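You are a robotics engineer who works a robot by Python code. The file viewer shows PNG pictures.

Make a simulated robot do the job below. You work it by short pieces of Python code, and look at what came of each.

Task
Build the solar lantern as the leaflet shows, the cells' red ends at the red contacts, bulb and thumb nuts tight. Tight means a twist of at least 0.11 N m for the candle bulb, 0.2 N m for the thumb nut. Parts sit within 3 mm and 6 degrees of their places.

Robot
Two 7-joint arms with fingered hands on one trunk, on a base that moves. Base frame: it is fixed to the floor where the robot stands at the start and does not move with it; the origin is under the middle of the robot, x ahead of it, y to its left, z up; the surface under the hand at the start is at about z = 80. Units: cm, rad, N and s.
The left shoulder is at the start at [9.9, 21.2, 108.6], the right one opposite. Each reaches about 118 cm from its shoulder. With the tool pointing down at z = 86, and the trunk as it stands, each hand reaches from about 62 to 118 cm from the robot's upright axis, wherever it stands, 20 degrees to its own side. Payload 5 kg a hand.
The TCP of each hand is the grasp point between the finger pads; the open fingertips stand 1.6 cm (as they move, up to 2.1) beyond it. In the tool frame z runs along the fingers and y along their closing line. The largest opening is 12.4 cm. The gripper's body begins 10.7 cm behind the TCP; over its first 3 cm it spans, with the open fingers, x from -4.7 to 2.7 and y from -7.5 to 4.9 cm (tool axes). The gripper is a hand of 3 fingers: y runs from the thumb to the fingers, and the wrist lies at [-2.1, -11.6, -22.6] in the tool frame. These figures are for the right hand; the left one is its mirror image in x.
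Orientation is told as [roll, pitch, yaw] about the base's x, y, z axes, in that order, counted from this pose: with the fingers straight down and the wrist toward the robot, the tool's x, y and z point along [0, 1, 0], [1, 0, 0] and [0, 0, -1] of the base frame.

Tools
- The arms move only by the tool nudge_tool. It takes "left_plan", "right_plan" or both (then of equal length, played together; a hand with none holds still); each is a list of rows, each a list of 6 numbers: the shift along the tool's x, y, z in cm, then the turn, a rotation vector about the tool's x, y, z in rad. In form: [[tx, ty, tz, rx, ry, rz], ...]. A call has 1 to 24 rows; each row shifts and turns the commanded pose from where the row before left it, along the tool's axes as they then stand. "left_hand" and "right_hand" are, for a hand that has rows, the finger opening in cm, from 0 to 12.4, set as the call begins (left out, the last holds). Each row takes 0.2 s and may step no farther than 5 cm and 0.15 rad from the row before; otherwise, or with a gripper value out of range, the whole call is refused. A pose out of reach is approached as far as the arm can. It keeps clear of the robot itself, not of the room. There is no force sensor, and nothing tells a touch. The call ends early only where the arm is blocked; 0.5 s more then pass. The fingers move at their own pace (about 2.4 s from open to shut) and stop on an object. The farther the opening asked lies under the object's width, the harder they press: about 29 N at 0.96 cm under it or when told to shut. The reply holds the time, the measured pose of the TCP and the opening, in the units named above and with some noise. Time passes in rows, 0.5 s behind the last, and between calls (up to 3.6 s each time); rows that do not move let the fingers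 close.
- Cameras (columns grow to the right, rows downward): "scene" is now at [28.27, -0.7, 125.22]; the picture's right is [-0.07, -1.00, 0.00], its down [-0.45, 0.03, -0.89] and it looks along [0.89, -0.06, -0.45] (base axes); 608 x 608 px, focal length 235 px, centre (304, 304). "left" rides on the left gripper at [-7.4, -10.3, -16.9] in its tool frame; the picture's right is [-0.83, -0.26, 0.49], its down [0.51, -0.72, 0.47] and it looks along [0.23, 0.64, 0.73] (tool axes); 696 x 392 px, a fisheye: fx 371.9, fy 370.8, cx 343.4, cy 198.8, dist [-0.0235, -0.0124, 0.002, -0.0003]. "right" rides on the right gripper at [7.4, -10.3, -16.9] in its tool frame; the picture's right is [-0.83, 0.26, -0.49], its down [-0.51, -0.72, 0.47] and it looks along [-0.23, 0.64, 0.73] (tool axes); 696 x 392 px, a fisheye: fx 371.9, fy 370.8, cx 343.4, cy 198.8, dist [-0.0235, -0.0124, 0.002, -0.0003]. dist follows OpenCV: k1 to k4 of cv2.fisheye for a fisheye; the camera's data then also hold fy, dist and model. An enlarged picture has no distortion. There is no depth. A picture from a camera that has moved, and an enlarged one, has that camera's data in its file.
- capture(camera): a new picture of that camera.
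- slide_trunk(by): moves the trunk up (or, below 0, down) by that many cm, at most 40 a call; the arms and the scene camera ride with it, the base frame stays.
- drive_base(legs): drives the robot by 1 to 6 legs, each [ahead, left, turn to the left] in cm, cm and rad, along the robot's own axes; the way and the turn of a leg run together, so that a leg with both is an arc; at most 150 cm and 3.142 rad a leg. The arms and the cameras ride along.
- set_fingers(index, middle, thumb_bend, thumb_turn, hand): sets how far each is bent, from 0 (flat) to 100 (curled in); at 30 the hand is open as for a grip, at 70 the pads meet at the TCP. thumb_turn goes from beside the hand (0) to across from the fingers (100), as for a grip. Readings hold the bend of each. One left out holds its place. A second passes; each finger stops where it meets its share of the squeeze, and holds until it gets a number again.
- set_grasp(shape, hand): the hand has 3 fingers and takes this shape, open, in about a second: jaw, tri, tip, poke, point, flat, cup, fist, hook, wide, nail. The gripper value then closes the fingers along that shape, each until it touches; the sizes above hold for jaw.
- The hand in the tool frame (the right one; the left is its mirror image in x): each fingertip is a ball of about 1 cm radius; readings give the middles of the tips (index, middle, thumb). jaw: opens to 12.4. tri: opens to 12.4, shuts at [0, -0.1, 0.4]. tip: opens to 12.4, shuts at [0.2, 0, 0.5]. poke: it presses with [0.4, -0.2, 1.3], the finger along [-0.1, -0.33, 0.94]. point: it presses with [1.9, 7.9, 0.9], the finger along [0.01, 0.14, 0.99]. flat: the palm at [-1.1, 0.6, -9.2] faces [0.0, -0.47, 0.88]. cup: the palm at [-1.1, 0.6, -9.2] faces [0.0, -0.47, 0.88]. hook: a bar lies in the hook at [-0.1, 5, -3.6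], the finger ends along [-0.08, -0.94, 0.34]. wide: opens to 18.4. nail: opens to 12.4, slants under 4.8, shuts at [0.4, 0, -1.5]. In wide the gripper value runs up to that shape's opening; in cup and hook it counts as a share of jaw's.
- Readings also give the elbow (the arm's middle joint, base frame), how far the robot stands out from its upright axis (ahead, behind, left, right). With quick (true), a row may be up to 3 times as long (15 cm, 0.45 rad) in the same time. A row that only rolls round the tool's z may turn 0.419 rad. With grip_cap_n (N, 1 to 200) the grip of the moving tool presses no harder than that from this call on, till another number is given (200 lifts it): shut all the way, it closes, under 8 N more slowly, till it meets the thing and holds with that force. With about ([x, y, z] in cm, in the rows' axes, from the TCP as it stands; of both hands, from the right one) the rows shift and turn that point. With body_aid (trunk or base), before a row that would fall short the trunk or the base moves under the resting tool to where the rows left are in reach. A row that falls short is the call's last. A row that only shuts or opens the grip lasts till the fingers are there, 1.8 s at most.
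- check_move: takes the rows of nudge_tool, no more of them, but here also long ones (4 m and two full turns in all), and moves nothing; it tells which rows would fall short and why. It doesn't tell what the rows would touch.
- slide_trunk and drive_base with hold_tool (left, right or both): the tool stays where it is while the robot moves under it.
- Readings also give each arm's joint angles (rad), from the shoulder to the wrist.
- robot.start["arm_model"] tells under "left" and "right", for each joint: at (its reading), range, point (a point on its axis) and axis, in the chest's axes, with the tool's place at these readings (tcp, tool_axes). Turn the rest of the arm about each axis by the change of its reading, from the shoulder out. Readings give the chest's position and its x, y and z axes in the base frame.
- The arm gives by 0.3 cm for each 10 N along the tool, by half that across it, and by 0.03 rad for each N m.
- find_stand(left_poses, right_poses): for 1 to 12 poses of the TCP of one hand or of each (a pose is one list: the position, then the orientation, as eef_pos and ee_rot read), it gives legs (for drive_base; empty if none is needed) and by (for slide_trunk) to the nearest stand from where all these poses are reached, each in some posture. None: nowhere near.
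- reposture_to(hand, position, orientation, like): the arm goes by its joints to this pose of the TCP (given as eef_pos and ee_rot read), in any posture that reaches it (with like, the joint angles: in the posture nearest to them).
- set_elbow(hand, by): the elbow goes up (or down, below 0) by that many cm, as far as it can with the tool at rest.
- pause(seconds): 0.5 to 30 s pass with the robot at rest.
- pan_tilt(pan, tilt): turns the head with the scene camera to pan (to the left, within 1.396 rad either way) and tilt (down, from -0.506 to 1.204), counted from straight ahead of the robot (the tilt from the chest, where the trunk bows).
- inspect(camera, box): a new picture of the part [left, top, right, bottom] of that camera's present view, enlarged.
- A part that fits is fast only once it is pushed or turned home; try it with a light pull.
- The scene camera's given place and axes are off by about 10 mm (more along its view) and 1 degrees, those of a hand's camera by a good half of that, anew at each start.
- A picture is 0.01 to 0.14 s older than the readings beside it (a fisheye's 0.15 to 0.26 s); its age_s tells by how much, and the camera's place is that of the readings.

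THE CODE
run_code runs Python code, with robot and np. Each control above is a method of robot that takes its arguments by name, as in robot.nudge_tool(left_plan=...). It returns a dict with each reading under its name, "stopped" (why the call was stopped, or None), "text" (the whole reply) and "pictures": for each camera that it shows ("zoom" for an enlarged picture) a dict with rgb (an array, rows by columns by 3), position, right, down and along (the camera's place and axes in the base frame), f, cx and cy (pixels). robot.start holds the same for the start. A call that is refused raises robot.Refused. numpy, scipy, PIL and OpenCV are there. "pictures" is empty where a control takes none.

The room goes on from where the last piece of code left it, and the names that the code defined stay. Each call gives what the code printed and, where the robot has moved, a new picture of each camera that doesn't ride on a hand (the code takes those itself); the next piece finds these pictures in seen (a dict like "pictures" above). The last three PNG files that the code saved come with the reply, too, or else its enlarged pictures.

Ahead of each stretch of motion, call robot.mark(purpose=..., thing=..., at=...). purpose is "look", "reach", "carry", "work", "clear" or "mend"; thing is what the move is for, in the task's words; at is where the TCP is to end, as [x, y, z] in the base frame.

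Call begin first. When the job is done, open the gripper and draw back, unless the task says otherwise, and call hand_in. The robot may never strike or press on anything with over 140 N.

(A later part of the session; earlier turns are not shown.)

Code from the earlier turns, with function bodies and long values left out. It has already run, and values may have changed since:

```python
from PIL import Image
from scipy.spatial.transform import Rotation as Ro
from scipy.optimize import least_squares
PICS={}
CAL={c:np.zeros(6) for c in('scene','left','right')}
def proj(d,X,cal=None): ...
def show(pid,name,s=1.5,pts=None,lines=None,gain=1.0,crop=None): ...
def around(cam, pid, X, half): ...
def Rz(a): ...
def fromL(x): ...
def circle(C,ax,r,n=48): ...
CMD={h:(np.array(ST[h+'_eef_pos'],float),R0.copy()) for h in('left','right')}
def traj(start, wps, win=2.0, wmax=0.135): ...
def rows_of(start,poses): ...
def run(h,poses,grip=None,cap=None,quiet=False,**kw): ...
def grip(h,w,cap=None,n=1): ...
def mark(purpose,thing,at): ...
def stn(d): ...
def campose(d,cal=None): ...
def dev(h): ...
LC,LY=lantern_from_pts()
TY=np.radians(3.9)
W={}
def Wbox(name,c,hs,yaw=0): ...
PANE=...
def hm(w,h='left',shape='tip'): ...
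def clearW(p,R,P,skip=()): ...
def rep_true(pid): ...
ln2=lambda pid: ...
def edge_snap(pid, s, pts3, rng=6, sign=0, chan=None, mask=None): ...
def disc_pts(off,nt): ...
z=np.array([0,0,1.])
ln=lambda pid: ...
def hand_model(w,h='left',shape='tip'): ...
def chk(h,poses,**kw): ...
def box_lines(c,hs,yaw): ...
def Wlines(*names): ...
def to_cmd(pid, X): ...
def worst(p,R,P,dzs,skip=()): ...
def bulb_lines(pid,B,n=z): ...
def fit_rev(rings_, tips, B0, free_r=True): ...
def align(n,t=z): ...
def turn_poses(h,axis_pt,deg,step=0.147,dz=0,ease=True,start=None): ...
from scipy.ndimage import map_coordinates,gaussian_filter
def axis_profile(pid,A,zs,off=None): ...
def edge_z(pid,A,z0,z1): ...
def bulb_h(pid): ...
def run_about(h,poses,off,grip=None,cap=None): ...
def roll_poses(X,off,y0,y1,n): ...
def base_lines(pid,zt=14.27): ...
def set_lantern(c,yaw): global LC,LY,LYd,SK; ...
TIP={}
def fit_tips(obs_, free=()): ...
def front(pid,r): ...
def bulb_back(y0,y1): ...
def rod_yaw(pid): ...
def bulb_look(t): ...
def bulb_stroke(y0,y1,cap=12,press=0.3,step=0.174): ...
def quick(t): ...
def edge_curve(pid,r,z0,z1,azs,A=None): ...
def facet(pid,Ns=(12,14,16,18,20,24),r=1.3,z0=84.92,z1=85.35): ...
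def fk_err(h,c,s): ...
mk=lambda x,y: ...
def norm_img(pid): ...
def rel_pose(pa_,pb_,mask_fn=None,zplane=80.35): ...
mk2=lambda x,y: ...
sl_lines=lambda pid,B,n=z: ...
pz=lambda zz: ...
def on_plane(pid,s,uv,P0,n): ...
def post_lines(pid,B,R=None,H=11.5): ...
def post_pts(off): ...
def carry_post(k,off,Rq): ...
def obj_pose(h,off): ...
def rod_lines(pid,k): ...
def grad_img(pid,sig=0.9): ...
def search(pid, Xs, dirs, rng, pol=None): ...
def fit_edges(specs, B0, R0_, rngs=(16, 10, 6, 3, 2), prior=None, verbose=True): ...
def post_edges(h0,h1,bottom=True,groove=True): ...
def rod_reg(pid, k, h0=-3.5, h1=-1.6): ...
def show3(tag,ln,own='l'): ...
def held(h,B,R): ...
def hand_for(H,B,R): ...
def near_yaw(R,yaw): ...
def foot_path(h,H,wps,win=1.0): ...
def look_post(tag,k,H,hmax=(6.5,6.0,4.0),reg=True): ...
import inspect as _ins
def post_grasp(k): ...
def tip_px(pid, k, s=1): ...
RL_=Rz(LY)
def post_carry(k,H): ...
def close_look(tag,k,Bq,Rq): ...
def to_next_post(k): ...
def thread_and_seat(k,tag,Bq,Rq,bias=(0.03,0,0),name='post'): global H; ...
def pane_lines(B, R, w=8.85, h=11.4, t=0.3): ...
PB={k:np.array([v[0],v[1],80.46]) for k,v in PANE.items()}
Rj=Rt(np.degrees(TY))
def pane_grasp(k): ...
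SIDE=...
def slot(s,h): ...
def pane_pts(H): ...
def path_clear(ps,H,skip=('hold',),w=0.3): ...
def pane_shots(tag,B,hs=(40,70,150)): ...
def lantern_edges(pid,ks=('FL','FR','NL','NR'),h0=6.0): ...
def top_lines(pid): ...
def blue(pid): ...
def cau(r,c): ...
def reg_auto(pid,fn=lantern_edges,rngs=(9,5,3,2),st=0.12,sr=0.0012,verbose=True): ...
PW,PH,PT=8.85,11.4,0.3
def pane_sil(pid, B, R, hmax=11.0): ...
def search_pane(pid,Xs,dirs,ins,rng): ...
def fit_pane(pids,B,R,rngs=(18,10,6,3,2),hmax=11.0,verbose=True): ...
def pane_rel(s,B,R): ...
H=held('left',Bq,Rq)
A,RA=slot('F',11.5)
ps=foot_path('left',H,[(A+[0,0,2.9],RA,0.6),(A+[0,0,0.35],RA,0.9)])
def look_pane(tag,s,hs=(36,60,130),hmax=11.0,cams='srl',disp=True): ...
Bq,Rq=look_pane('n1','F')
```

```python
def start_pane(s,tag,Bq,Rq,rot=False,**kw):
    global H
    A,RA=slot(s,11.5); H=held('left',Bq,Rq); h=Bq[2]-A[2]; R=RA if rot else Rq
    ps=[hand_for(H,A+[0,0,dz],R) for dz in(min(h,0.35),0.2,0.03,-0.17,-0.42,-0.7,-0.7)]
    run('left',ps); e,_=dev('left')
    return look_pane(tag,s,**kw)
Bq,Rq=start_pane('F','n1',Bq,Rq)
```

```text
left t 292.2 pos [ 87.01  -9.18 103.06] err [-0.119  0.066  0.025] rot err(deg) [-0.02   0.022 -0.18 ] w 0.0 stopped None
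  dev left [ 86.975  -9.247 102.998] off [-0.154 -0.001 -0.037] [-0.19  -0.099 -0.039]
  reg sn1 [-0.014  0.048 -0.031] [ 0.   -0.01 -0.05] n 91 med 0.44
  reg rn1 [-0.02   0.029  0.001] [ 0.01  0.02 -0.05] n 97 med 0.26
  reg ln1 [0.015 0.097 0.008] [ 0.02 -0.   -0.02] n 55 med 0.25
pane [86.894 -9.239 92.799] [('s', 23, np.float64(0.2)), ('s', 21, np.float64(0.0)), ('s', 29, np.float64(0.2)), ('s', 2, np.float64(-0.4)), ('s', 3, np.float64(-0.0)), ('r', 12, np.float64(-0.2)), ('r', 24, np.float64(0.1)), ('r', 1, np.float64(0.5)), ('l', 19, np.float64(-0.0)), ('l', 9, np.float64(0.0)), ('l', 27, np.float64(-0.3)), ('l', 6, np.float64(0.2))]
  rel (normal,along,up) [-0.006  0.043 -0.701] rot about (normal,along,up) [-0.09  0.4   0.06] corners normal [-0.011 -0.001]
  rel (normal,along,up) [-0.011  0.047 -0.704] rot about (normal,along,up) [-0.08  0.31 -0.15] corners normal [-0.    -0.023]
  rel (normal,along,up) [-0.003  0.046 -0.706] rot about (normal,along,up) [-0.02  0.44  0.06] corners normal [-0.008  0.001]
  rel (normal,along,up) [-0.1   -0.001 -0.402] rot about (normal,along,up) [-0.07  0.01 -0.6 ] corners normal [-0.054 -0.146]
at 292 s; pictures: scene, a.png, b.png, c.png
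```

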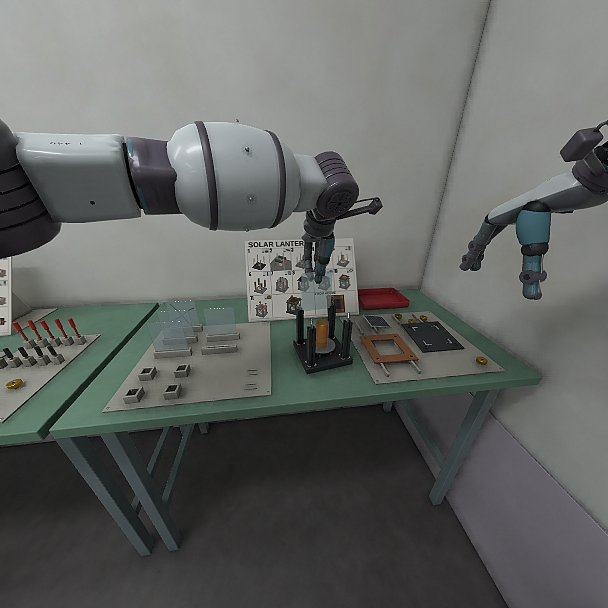

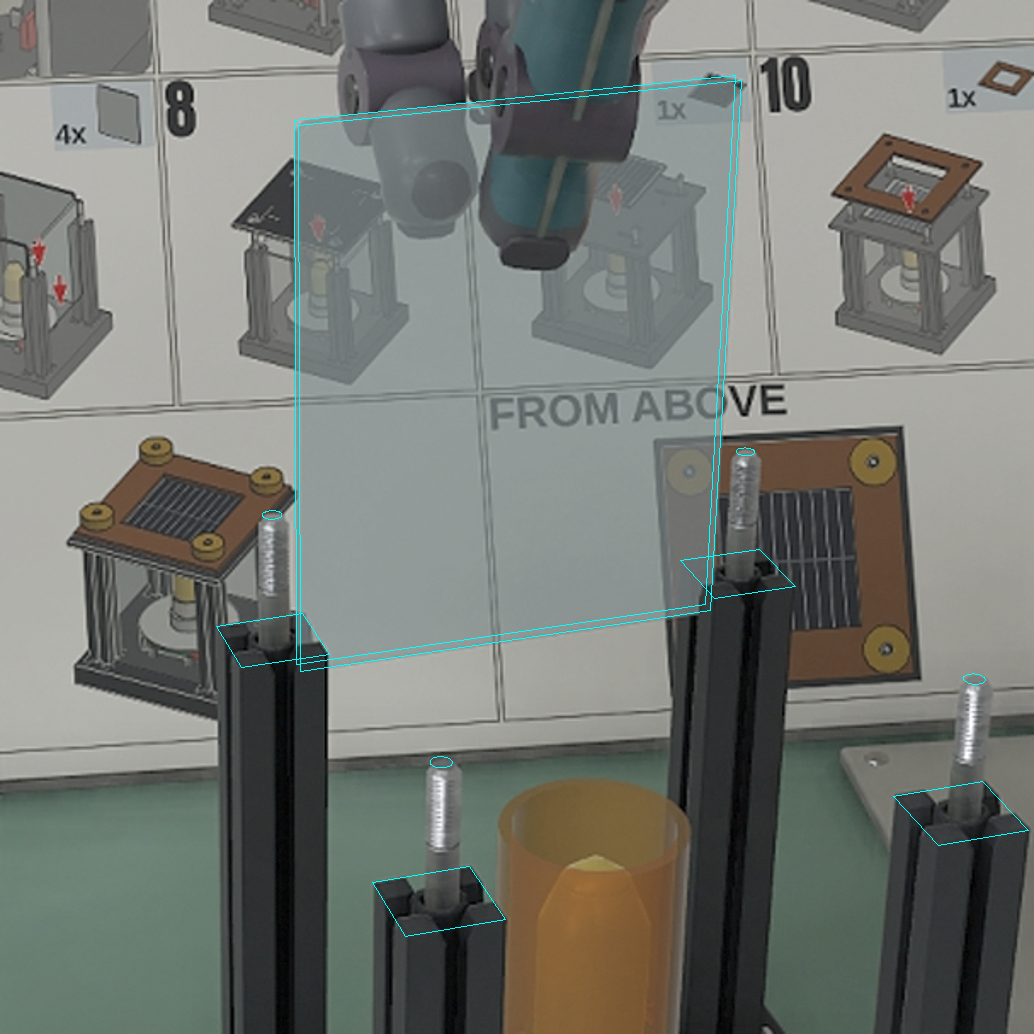

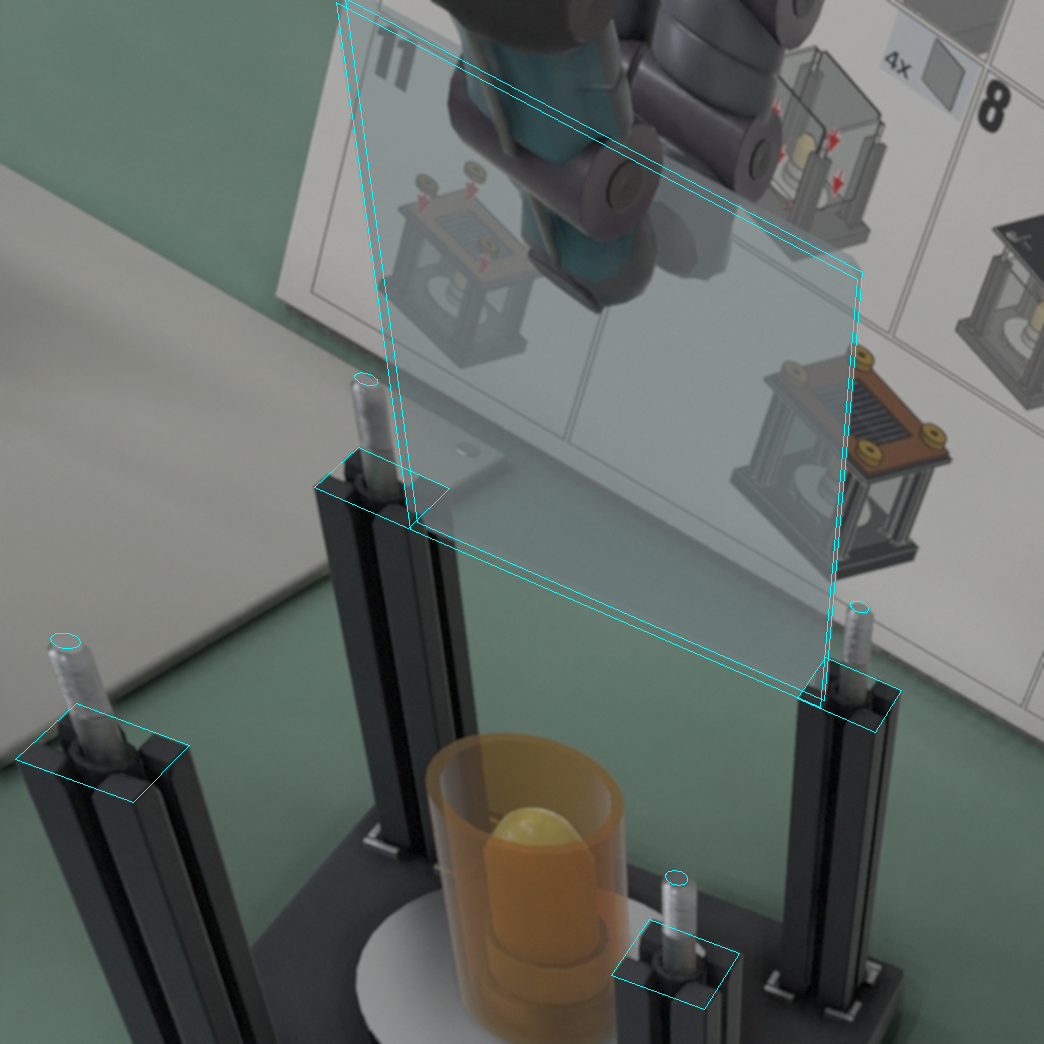

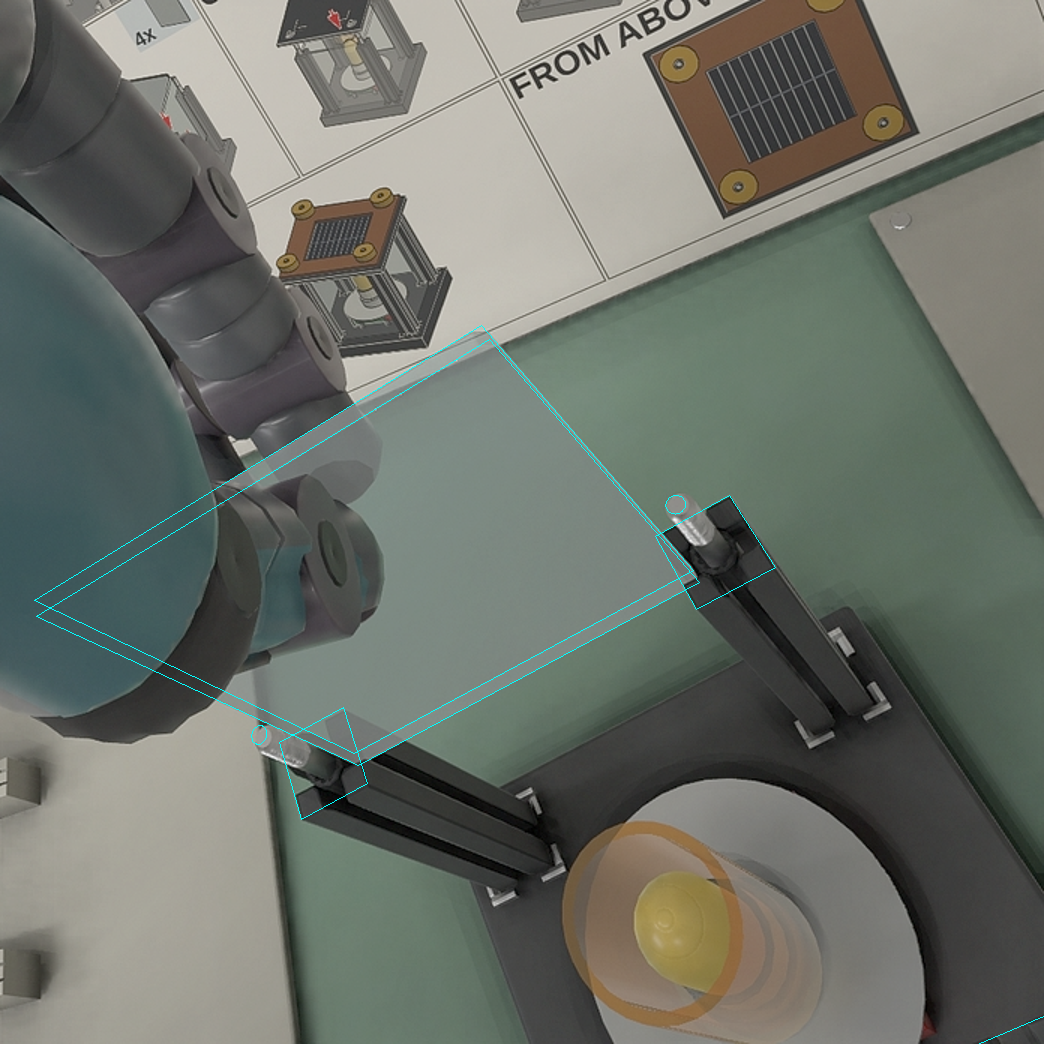

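```python
def seat_pane(s,Bq,Rq,name):
    global H
    A,RA=slot(s,0); H=held('left',Bq,Rq); pe,Re=hand_for(H,A,RA)
    print(worst(pe,Re,hm(0.3,shape='jaw'),[0,1,2,3,4,5,6]),worst(pe,Re,hm(2.0,shape='jaw'),[0,1,2,3,4,5,6]))
    mark('carry',name+' down its grooves',pe)
    ps=foot_path('left',H,[(A+[0,0,9.3],RA,0.9),(A+[0,0,1.8],RA,1.9),(A+[0,0,0.5],RA,1.0),(A+[0,0,-0.12],RA,0.45)])
    run('left',ps+[ps[-1]]*2); e,_=dev('left')
    for cam,hf,nm,s_ in(('scene',40,'a.png',1.7),('right',70,'b.png',1.5),('left',150,'c.png',1.5)):
        pid=cam[0]+'n2'; around(cam,pid,A+[0,0,6],hf); reg_auto(pid,verbose=False); show(pid,nm,s=s_,gain=1.4,lines=pane_lines(A,RA))
    return e
e=seat_pane('F',Bq,Rq,'first pane')
```

```text
[('tdist', (0.98, 'sleeveL')), ('ttip', (1.15, 'sleeveL')), ('mid', (1.68, 'pFL'))] [('ttip', (0.31, 'sleeveL')), ('tdist', (0.44, 'sleeveL')), ('mid', (2.01, 'pFL'))]
left t 294.7 pos [87.06 -9.29 92.03] err [-0.018  0.029 -0.088] rot err(deg) [ 0.193 -0.111 -0.162] w 0.0 stopped None
  dev left [87.047 -9.194 92.281] off [-0.031  0.124  0.163] [ 0.184 -0.343 -0.143]
at 295 s; pictures: scene, a.png, b.png, c.png
```

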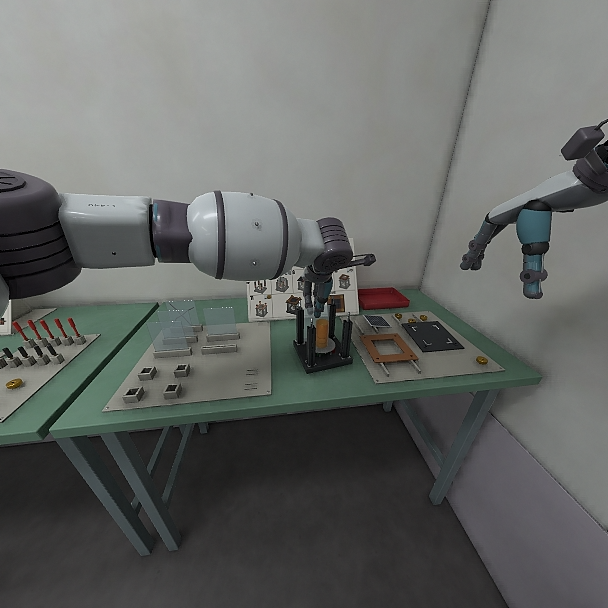

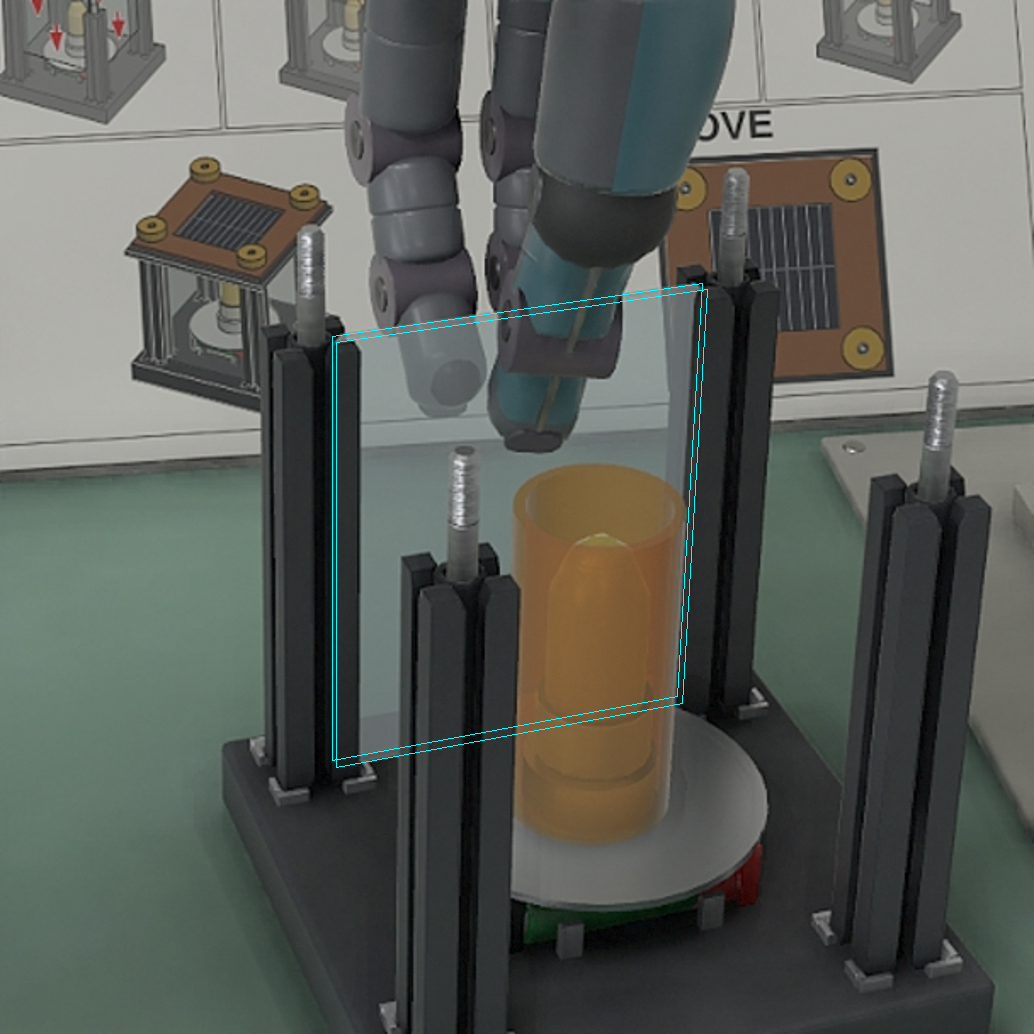

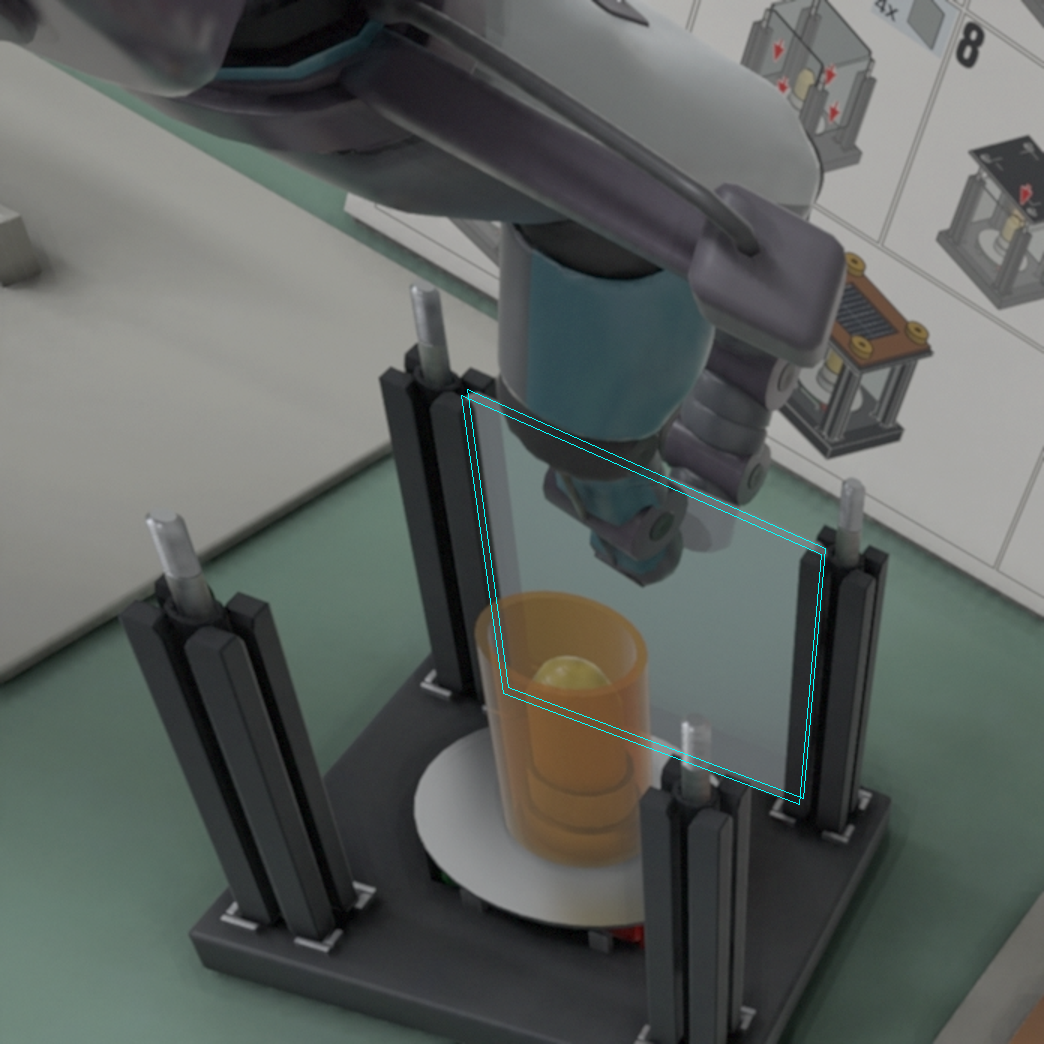

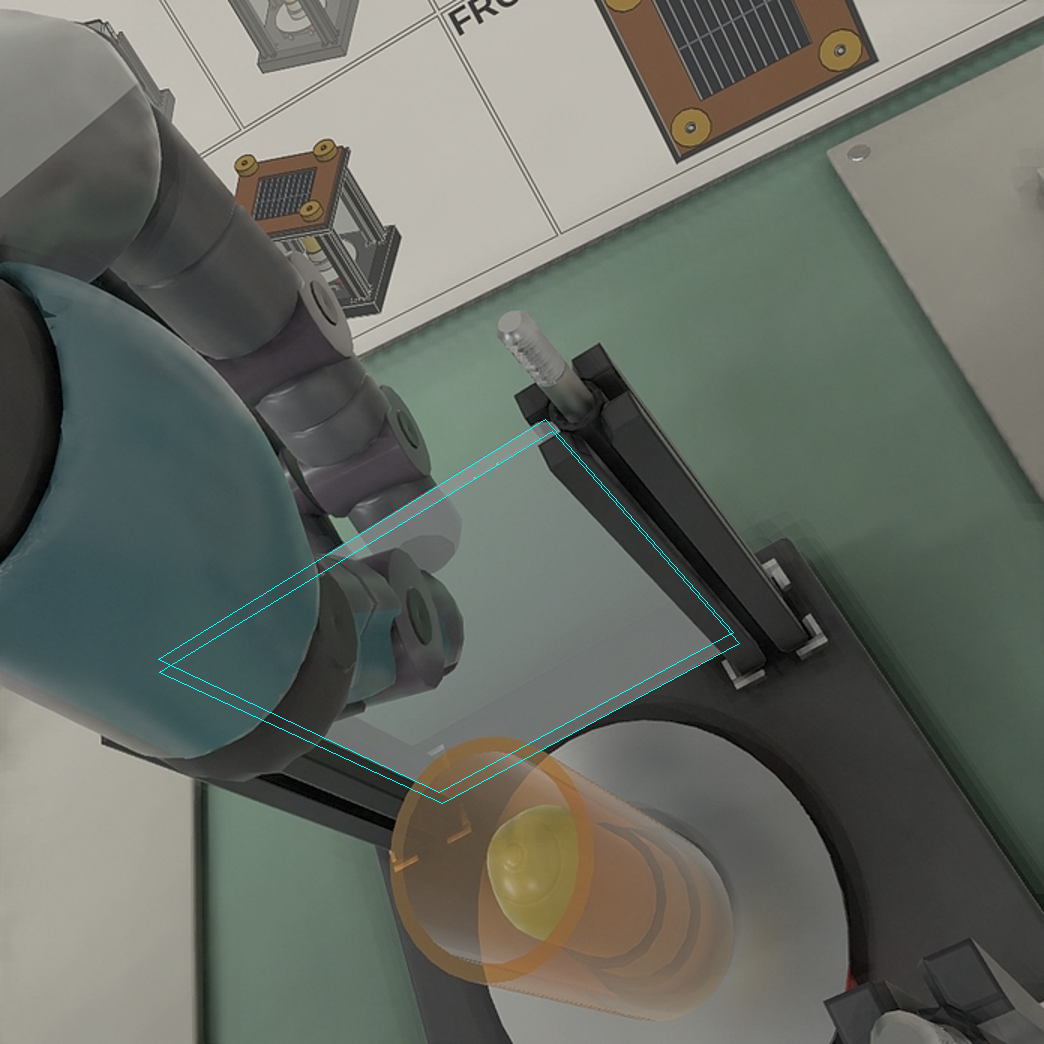

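```python
def add_pane(s):
    A,RA=slot(s,5.7); Wbox('gl'+s,A,[0.15,4.42,5.7],LY+np.radians(SIDE[s][1]))
add_pane('F'); H_pane=H
def to_next_pane(k,w=1.6):
    p,Rh=CMD['left']; g=pane_grasp(k); d=(g-p)*[1,1,0]; d/=np.linalg.norm(d)
    wps=[(p+[0,0,2.5],None,1.8),(p*[1,1,0]+[0,0,98.6],None,3.5),(g-d*4+[0,0,7.5],Rj,4.7),(g+[0,0,4.2],None,3.0),(g+[0,0,1.0],None,1.8),(g,None,1.0)]
    wps.insert(2,(p*[1,1,0]+d*3+[0,0,100.2],None,4.5))
    ps=traj(CMD['left'],wps); P=hm(w,shape='jaw'); print(len(ps),[min(v[0] for v in clearW(p_,R,P).values()) for p_,R in ps]); return ps,g
for k in('R2','L1','L2','L3'): W['pane'+k]=('box',np.r_[PANE[k][:2],86.2])+W['pane'+k][2:]
ps,g=to_next_pane('R2')
mark('clear','first pane',CMD['left'][0]+[0,0,8])
run('left',[CMD['left']],grip=1.6,quiet=True)
mark('reach','second pane',g)
run('left',ps[:-4]+[ps[-5]]); B0=PB['R2']
around('left','lg5',B0+[0,0,7],150); show('lg5','c.png',s=1.5,lines=pane_lines(B0,Rz(TY)))
around('scene','sL',fromL([0,0,7]),42); show('sL','b.png',s=1.7,gain=1.4,lines=top_lines('sL')+pane_lines(*slot('F',0)))
print(CMD['left'][0]-g)
```

```text
15 [0.43, 0.43, 1.91, 2.68, 1.98, 4.47, 7.21, 6.21, 4.95, 3.81, 2.23, 0.93, 0.57, 0.57, 0.57]
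left t 298.9 pos [90.76 19.39 95.26] err [-0.116  0.22  -0.011] rot err(deg) [ 0.126 -0.164 -0.061] w 1.5 stopped None
[-0.094 -0.708  4.461]
at 299 s; pictures: scene, c.png, b.png
```

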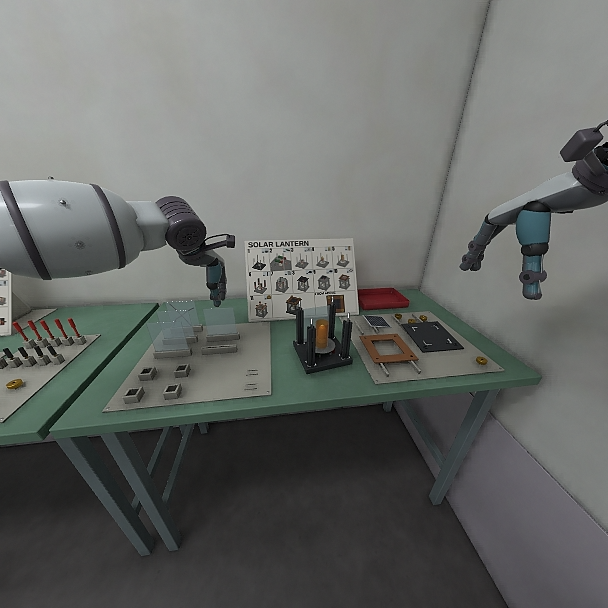

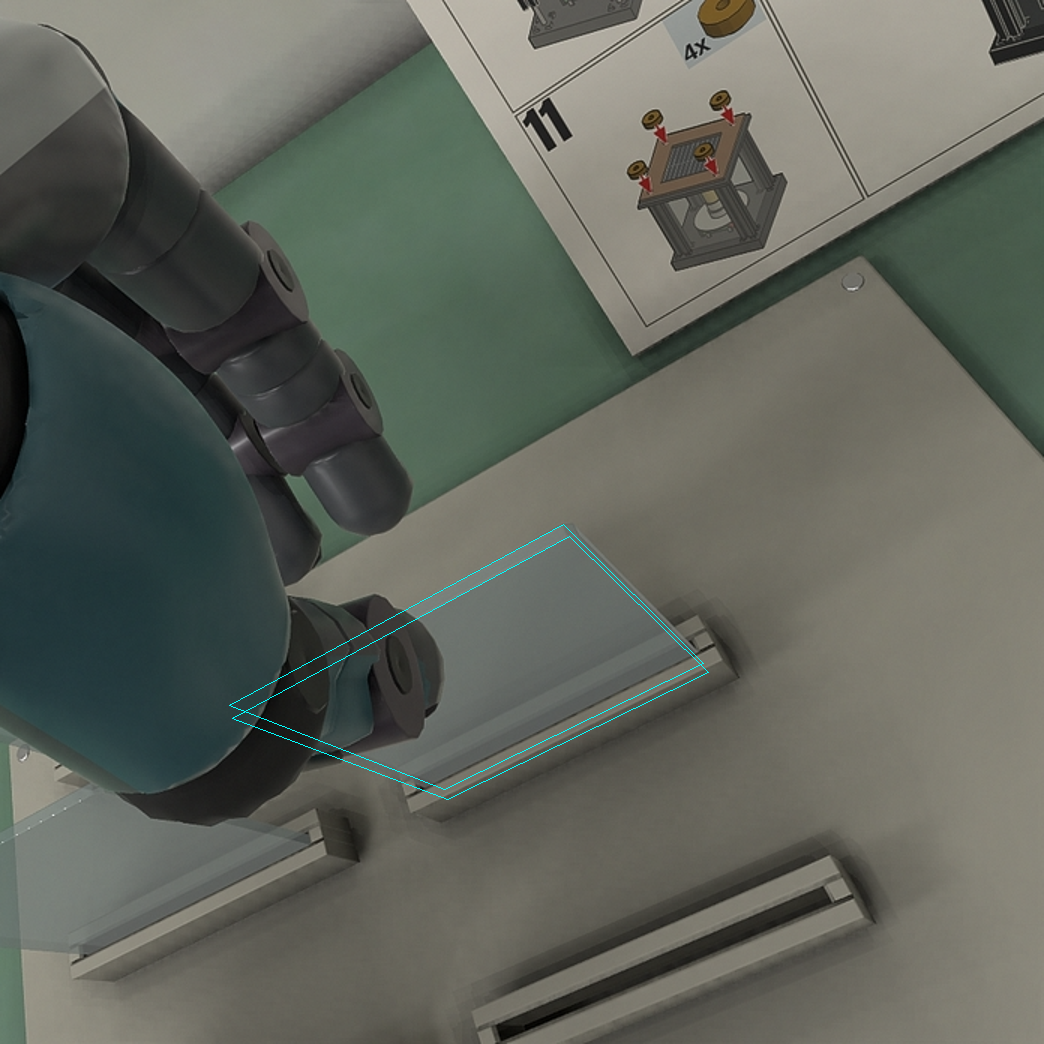

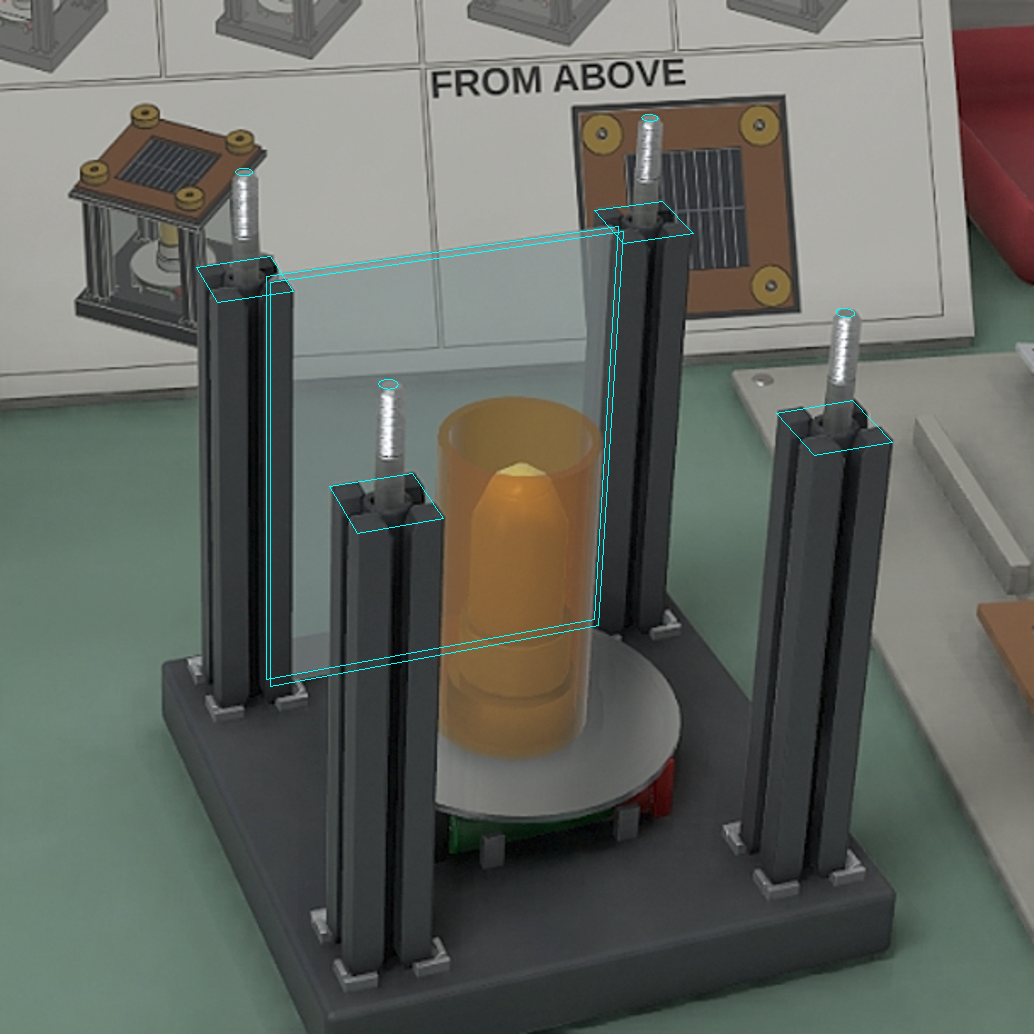

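```python
run('left',ps[-4:],quiet=True)
grip('left',0,cap=14,n=1)
W.pop('paneR2'); H=H_pane
def pane_carry(s,H,hov=0.55,via=None):
    B=CMD['left'][0]+CMD['left'][1]@H[0]; R=CMD['left'][1]@H[1]; A,RA=slot(s,11.5)
    top=np.r_[A[:2],98.3]; d=(top-B)*[1,1,0]; L=np.linalg.norm(d); d/=L
    wps=[(B+[0,0,2.6],None,1.3)]+(via(B) if via else [(B+[0,-0.5,8],None,3.6),(B*[1,1,0]+d*4+[0,0,95.0],None,4.5)])+[(top-d*7+[0,0,0.3],None if SIDE[s][1]==0 else Rz(LY+np.radians(SIDE[s][1]+22)),4.2),(top,RA,3.5),(A+[0,0,3.0],None,1.5),(A+[0,0,hov],None,1.1)]
    ps=foot_path('left',H,wps,2.0); path_clear(ps,H); rows=rows_of(CMD['left'],ps); print(np.abs(np.linalg.norm(np.array(rows)[:,:3],axis=1)).max(),np.linalg.norm(np.array(rows)[:,3:],axis=1).max()); return ps
ps=pane_carry('L',H)
r=chk('left',ps[-24:])
```

```text
left t 301.4 pos [90.9  20.09 90.82] err [-0.07   0.212  0.01 ] rot err(deg) [ 0.24  -0.156 -0.061] w 0.08 stopped None
  tips [[-0.93, 0.82, 0.49], [1.51, 0.89, 0.45], [0.02, -0.97, 0.17]] bend [70.0, 70.0, 70.0, 100.0]
22 [(4.28, 'pane', 'paneL2'), (4.28, 'pane', 'paneL2'), (4.34, 'pane', 'paneL2'), (4.62, 'pane', 'paneL2'), (5.66, 'pane', 'paneL2'), (6.34, 'palm', 'leaflet'), (7.09, 'iprox', 'leaflet'), (7.68, 'mid', 'leaflet'), (8.27, 'mid', 'leaflet'), (9.14, 'mid', 'leaflet'), (8.01, 'pane', 'rodFL'), (7.04, 'pane', 'rodFL'), (6.55, 'pane', 'rodFL'), (6.22, 'pane', 'rodFL'), (5.26, 'pane', 'rodFL'), (3.63, 'pane', 'rodNL'), (2.18, 'pane', 'rodFL'), (1.15, 'pane', 'rodFL'), (0.28, 'pane', 'rodNL'), (0.28, 'pane', 'rodNL'), (0.28, 'pane', 'rodNL'), (0.28, 'pane', 'rodNL')]
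3.8855446590684113 0.12957968258212077
every row is in reach
left fingertips at the last pose, as now bent (base frame): [[80.1, -6.7, 103.7], [82.4, -6.3, 103.8], [80.6, -4.7, 103.8]]
at 301 s; pictures: scene
```

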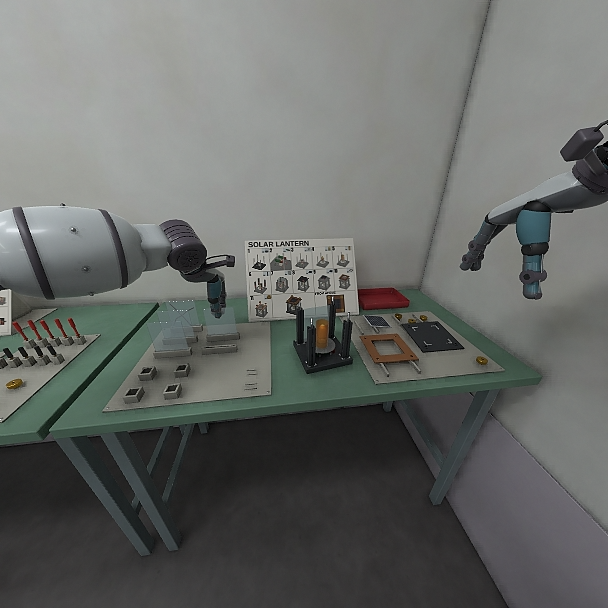

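```python
def pane_carry(s,H,via=None):
    B=CMD['left'][0]+CMD['left'][1]@H[0]; R=CMD['left'][1]@H[1]; A,RA=slot(s,14.26+0.55)
    top=A+[0,0,1.5]; d=(top-B)*[1,1,0]; L=np.linalg.norm(d); d/=L; y0=np.arctan2(R[1,0],R[0,0]); y1=LY+np.radians(SIDE[s][1])
    Ry=lambda f:Rz((y1-y0)*f)@R
    wps=[(B+[0,0,2.6],None,1.3)]+(via(B,d,Ry) if via else [(B+[0,-0.5,8],Ry(0.08),3.6),(B*[1,1,0]+d*5+[0,0,95.0],Ry(0.3),4.3)])+[(top-d*7+[0,0,0.3],Ry(0.8),4.2),(top,RA,3.5),(A,None,1.0)]
    ps=foot_path('left',H,wps,2.0); path_clear(ps,H); return ps
ps=pane_carry('L',H)
mark('carry','second pane to left side',ps[-1][0])
run('left',ps+[ps[-1]]*2)
Bq,Rq=look_pane('n1','L',hs=(40,70,150))
```

```text
17 [(4.28, 'pane', 'paneL2'), (4.28, 'pane', 'paneL2'), (4.36, 'pane', 'paneL2'), (4.67, 'pane', 'paneL2'), (5.69, 'pane', 'paneL2'), (6.55, 'palm', 'leaflet'), (6.77, 'mid', 'leaflet'), (7.52, 'mid', 'leaflet'), (8.84, 'mid', 'leaflet'), (8.52, 'pane', 'rodFL'), (7.35, 'pane', 'rodFL'), (6.35, 'pane', 'rodFL'), (4.57, 'pane', 'rodFL'), (2.49, 'pane', 'rodFL'), (1.46, 'pane', 'rodFL'), (0.81, 'pane', 'rodNL'), (0.58, 'pane', 'rodNL')]
left t 305.3 pos [ 80.82  -5.73 106.83] err [-0.006  0.048 -0.218] rot err(deg) [ 0.046 -0.103 -0.12 ] w 0.04 stopped None
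  reg sn1 [-0.03   0.056 -0.01 ] [-0.01 -0.01 -0.05] n 88 med 0.29
  reg rn1 [-0.013  0.079 -0.001] [ 0.01  0.01 -0.01] n 77 med 0.43
  reg ln1 [-0.13   0.061  0.056] [ 0.01  0.02 -0.03] n 90 med 0.3
pane [80.59  -5.641 96.797] [('s', 23, np.float64(0.3)), ('s', 12, np.float64(-0.5)), ('s', 17, np.float64(-0.3)), ('r', 26, np.float64(-0.2)), ('r', 15, np.float64(-0.3)), ('r', 30, np.float64(-0.3)), ('r', 4, np.float64(0.5)), ('l', 12, np.float64(-0.2)), ('l', 13, np.float64(-0.2)), ('l', 17, np.float64(0.5)), ('l', 6, np.float64(-1.0))]
  rel (normal,along,up) [-0.034 -0.275  3.297] rot about (normal,along,up) [ 0.28  0.43 -2.08] corners normal [ 0.126 -0.195]
  rel (normal,along,up) [-0.026 -0.293  3.318] rot about (normal,along,up) [ 0.17  0.39 -2.01] corners normal [ 0.128 -0.18 ]
  rel (normal,along,up) [-0.008 -0.238  3.227] rot about (normal,along,up) [ 0.46  0.41 -2.25] corners normal [ 0.165 -0.181]
  rel (normal,along,up) [-0.055 -0.261  3.272] rot about (normal,along,up) [ 0.28  0.41 -2.  ] corners normal [ 0.098 -0.208]
at 305 s; pictures: scene, a.png, b.png, c.png
```

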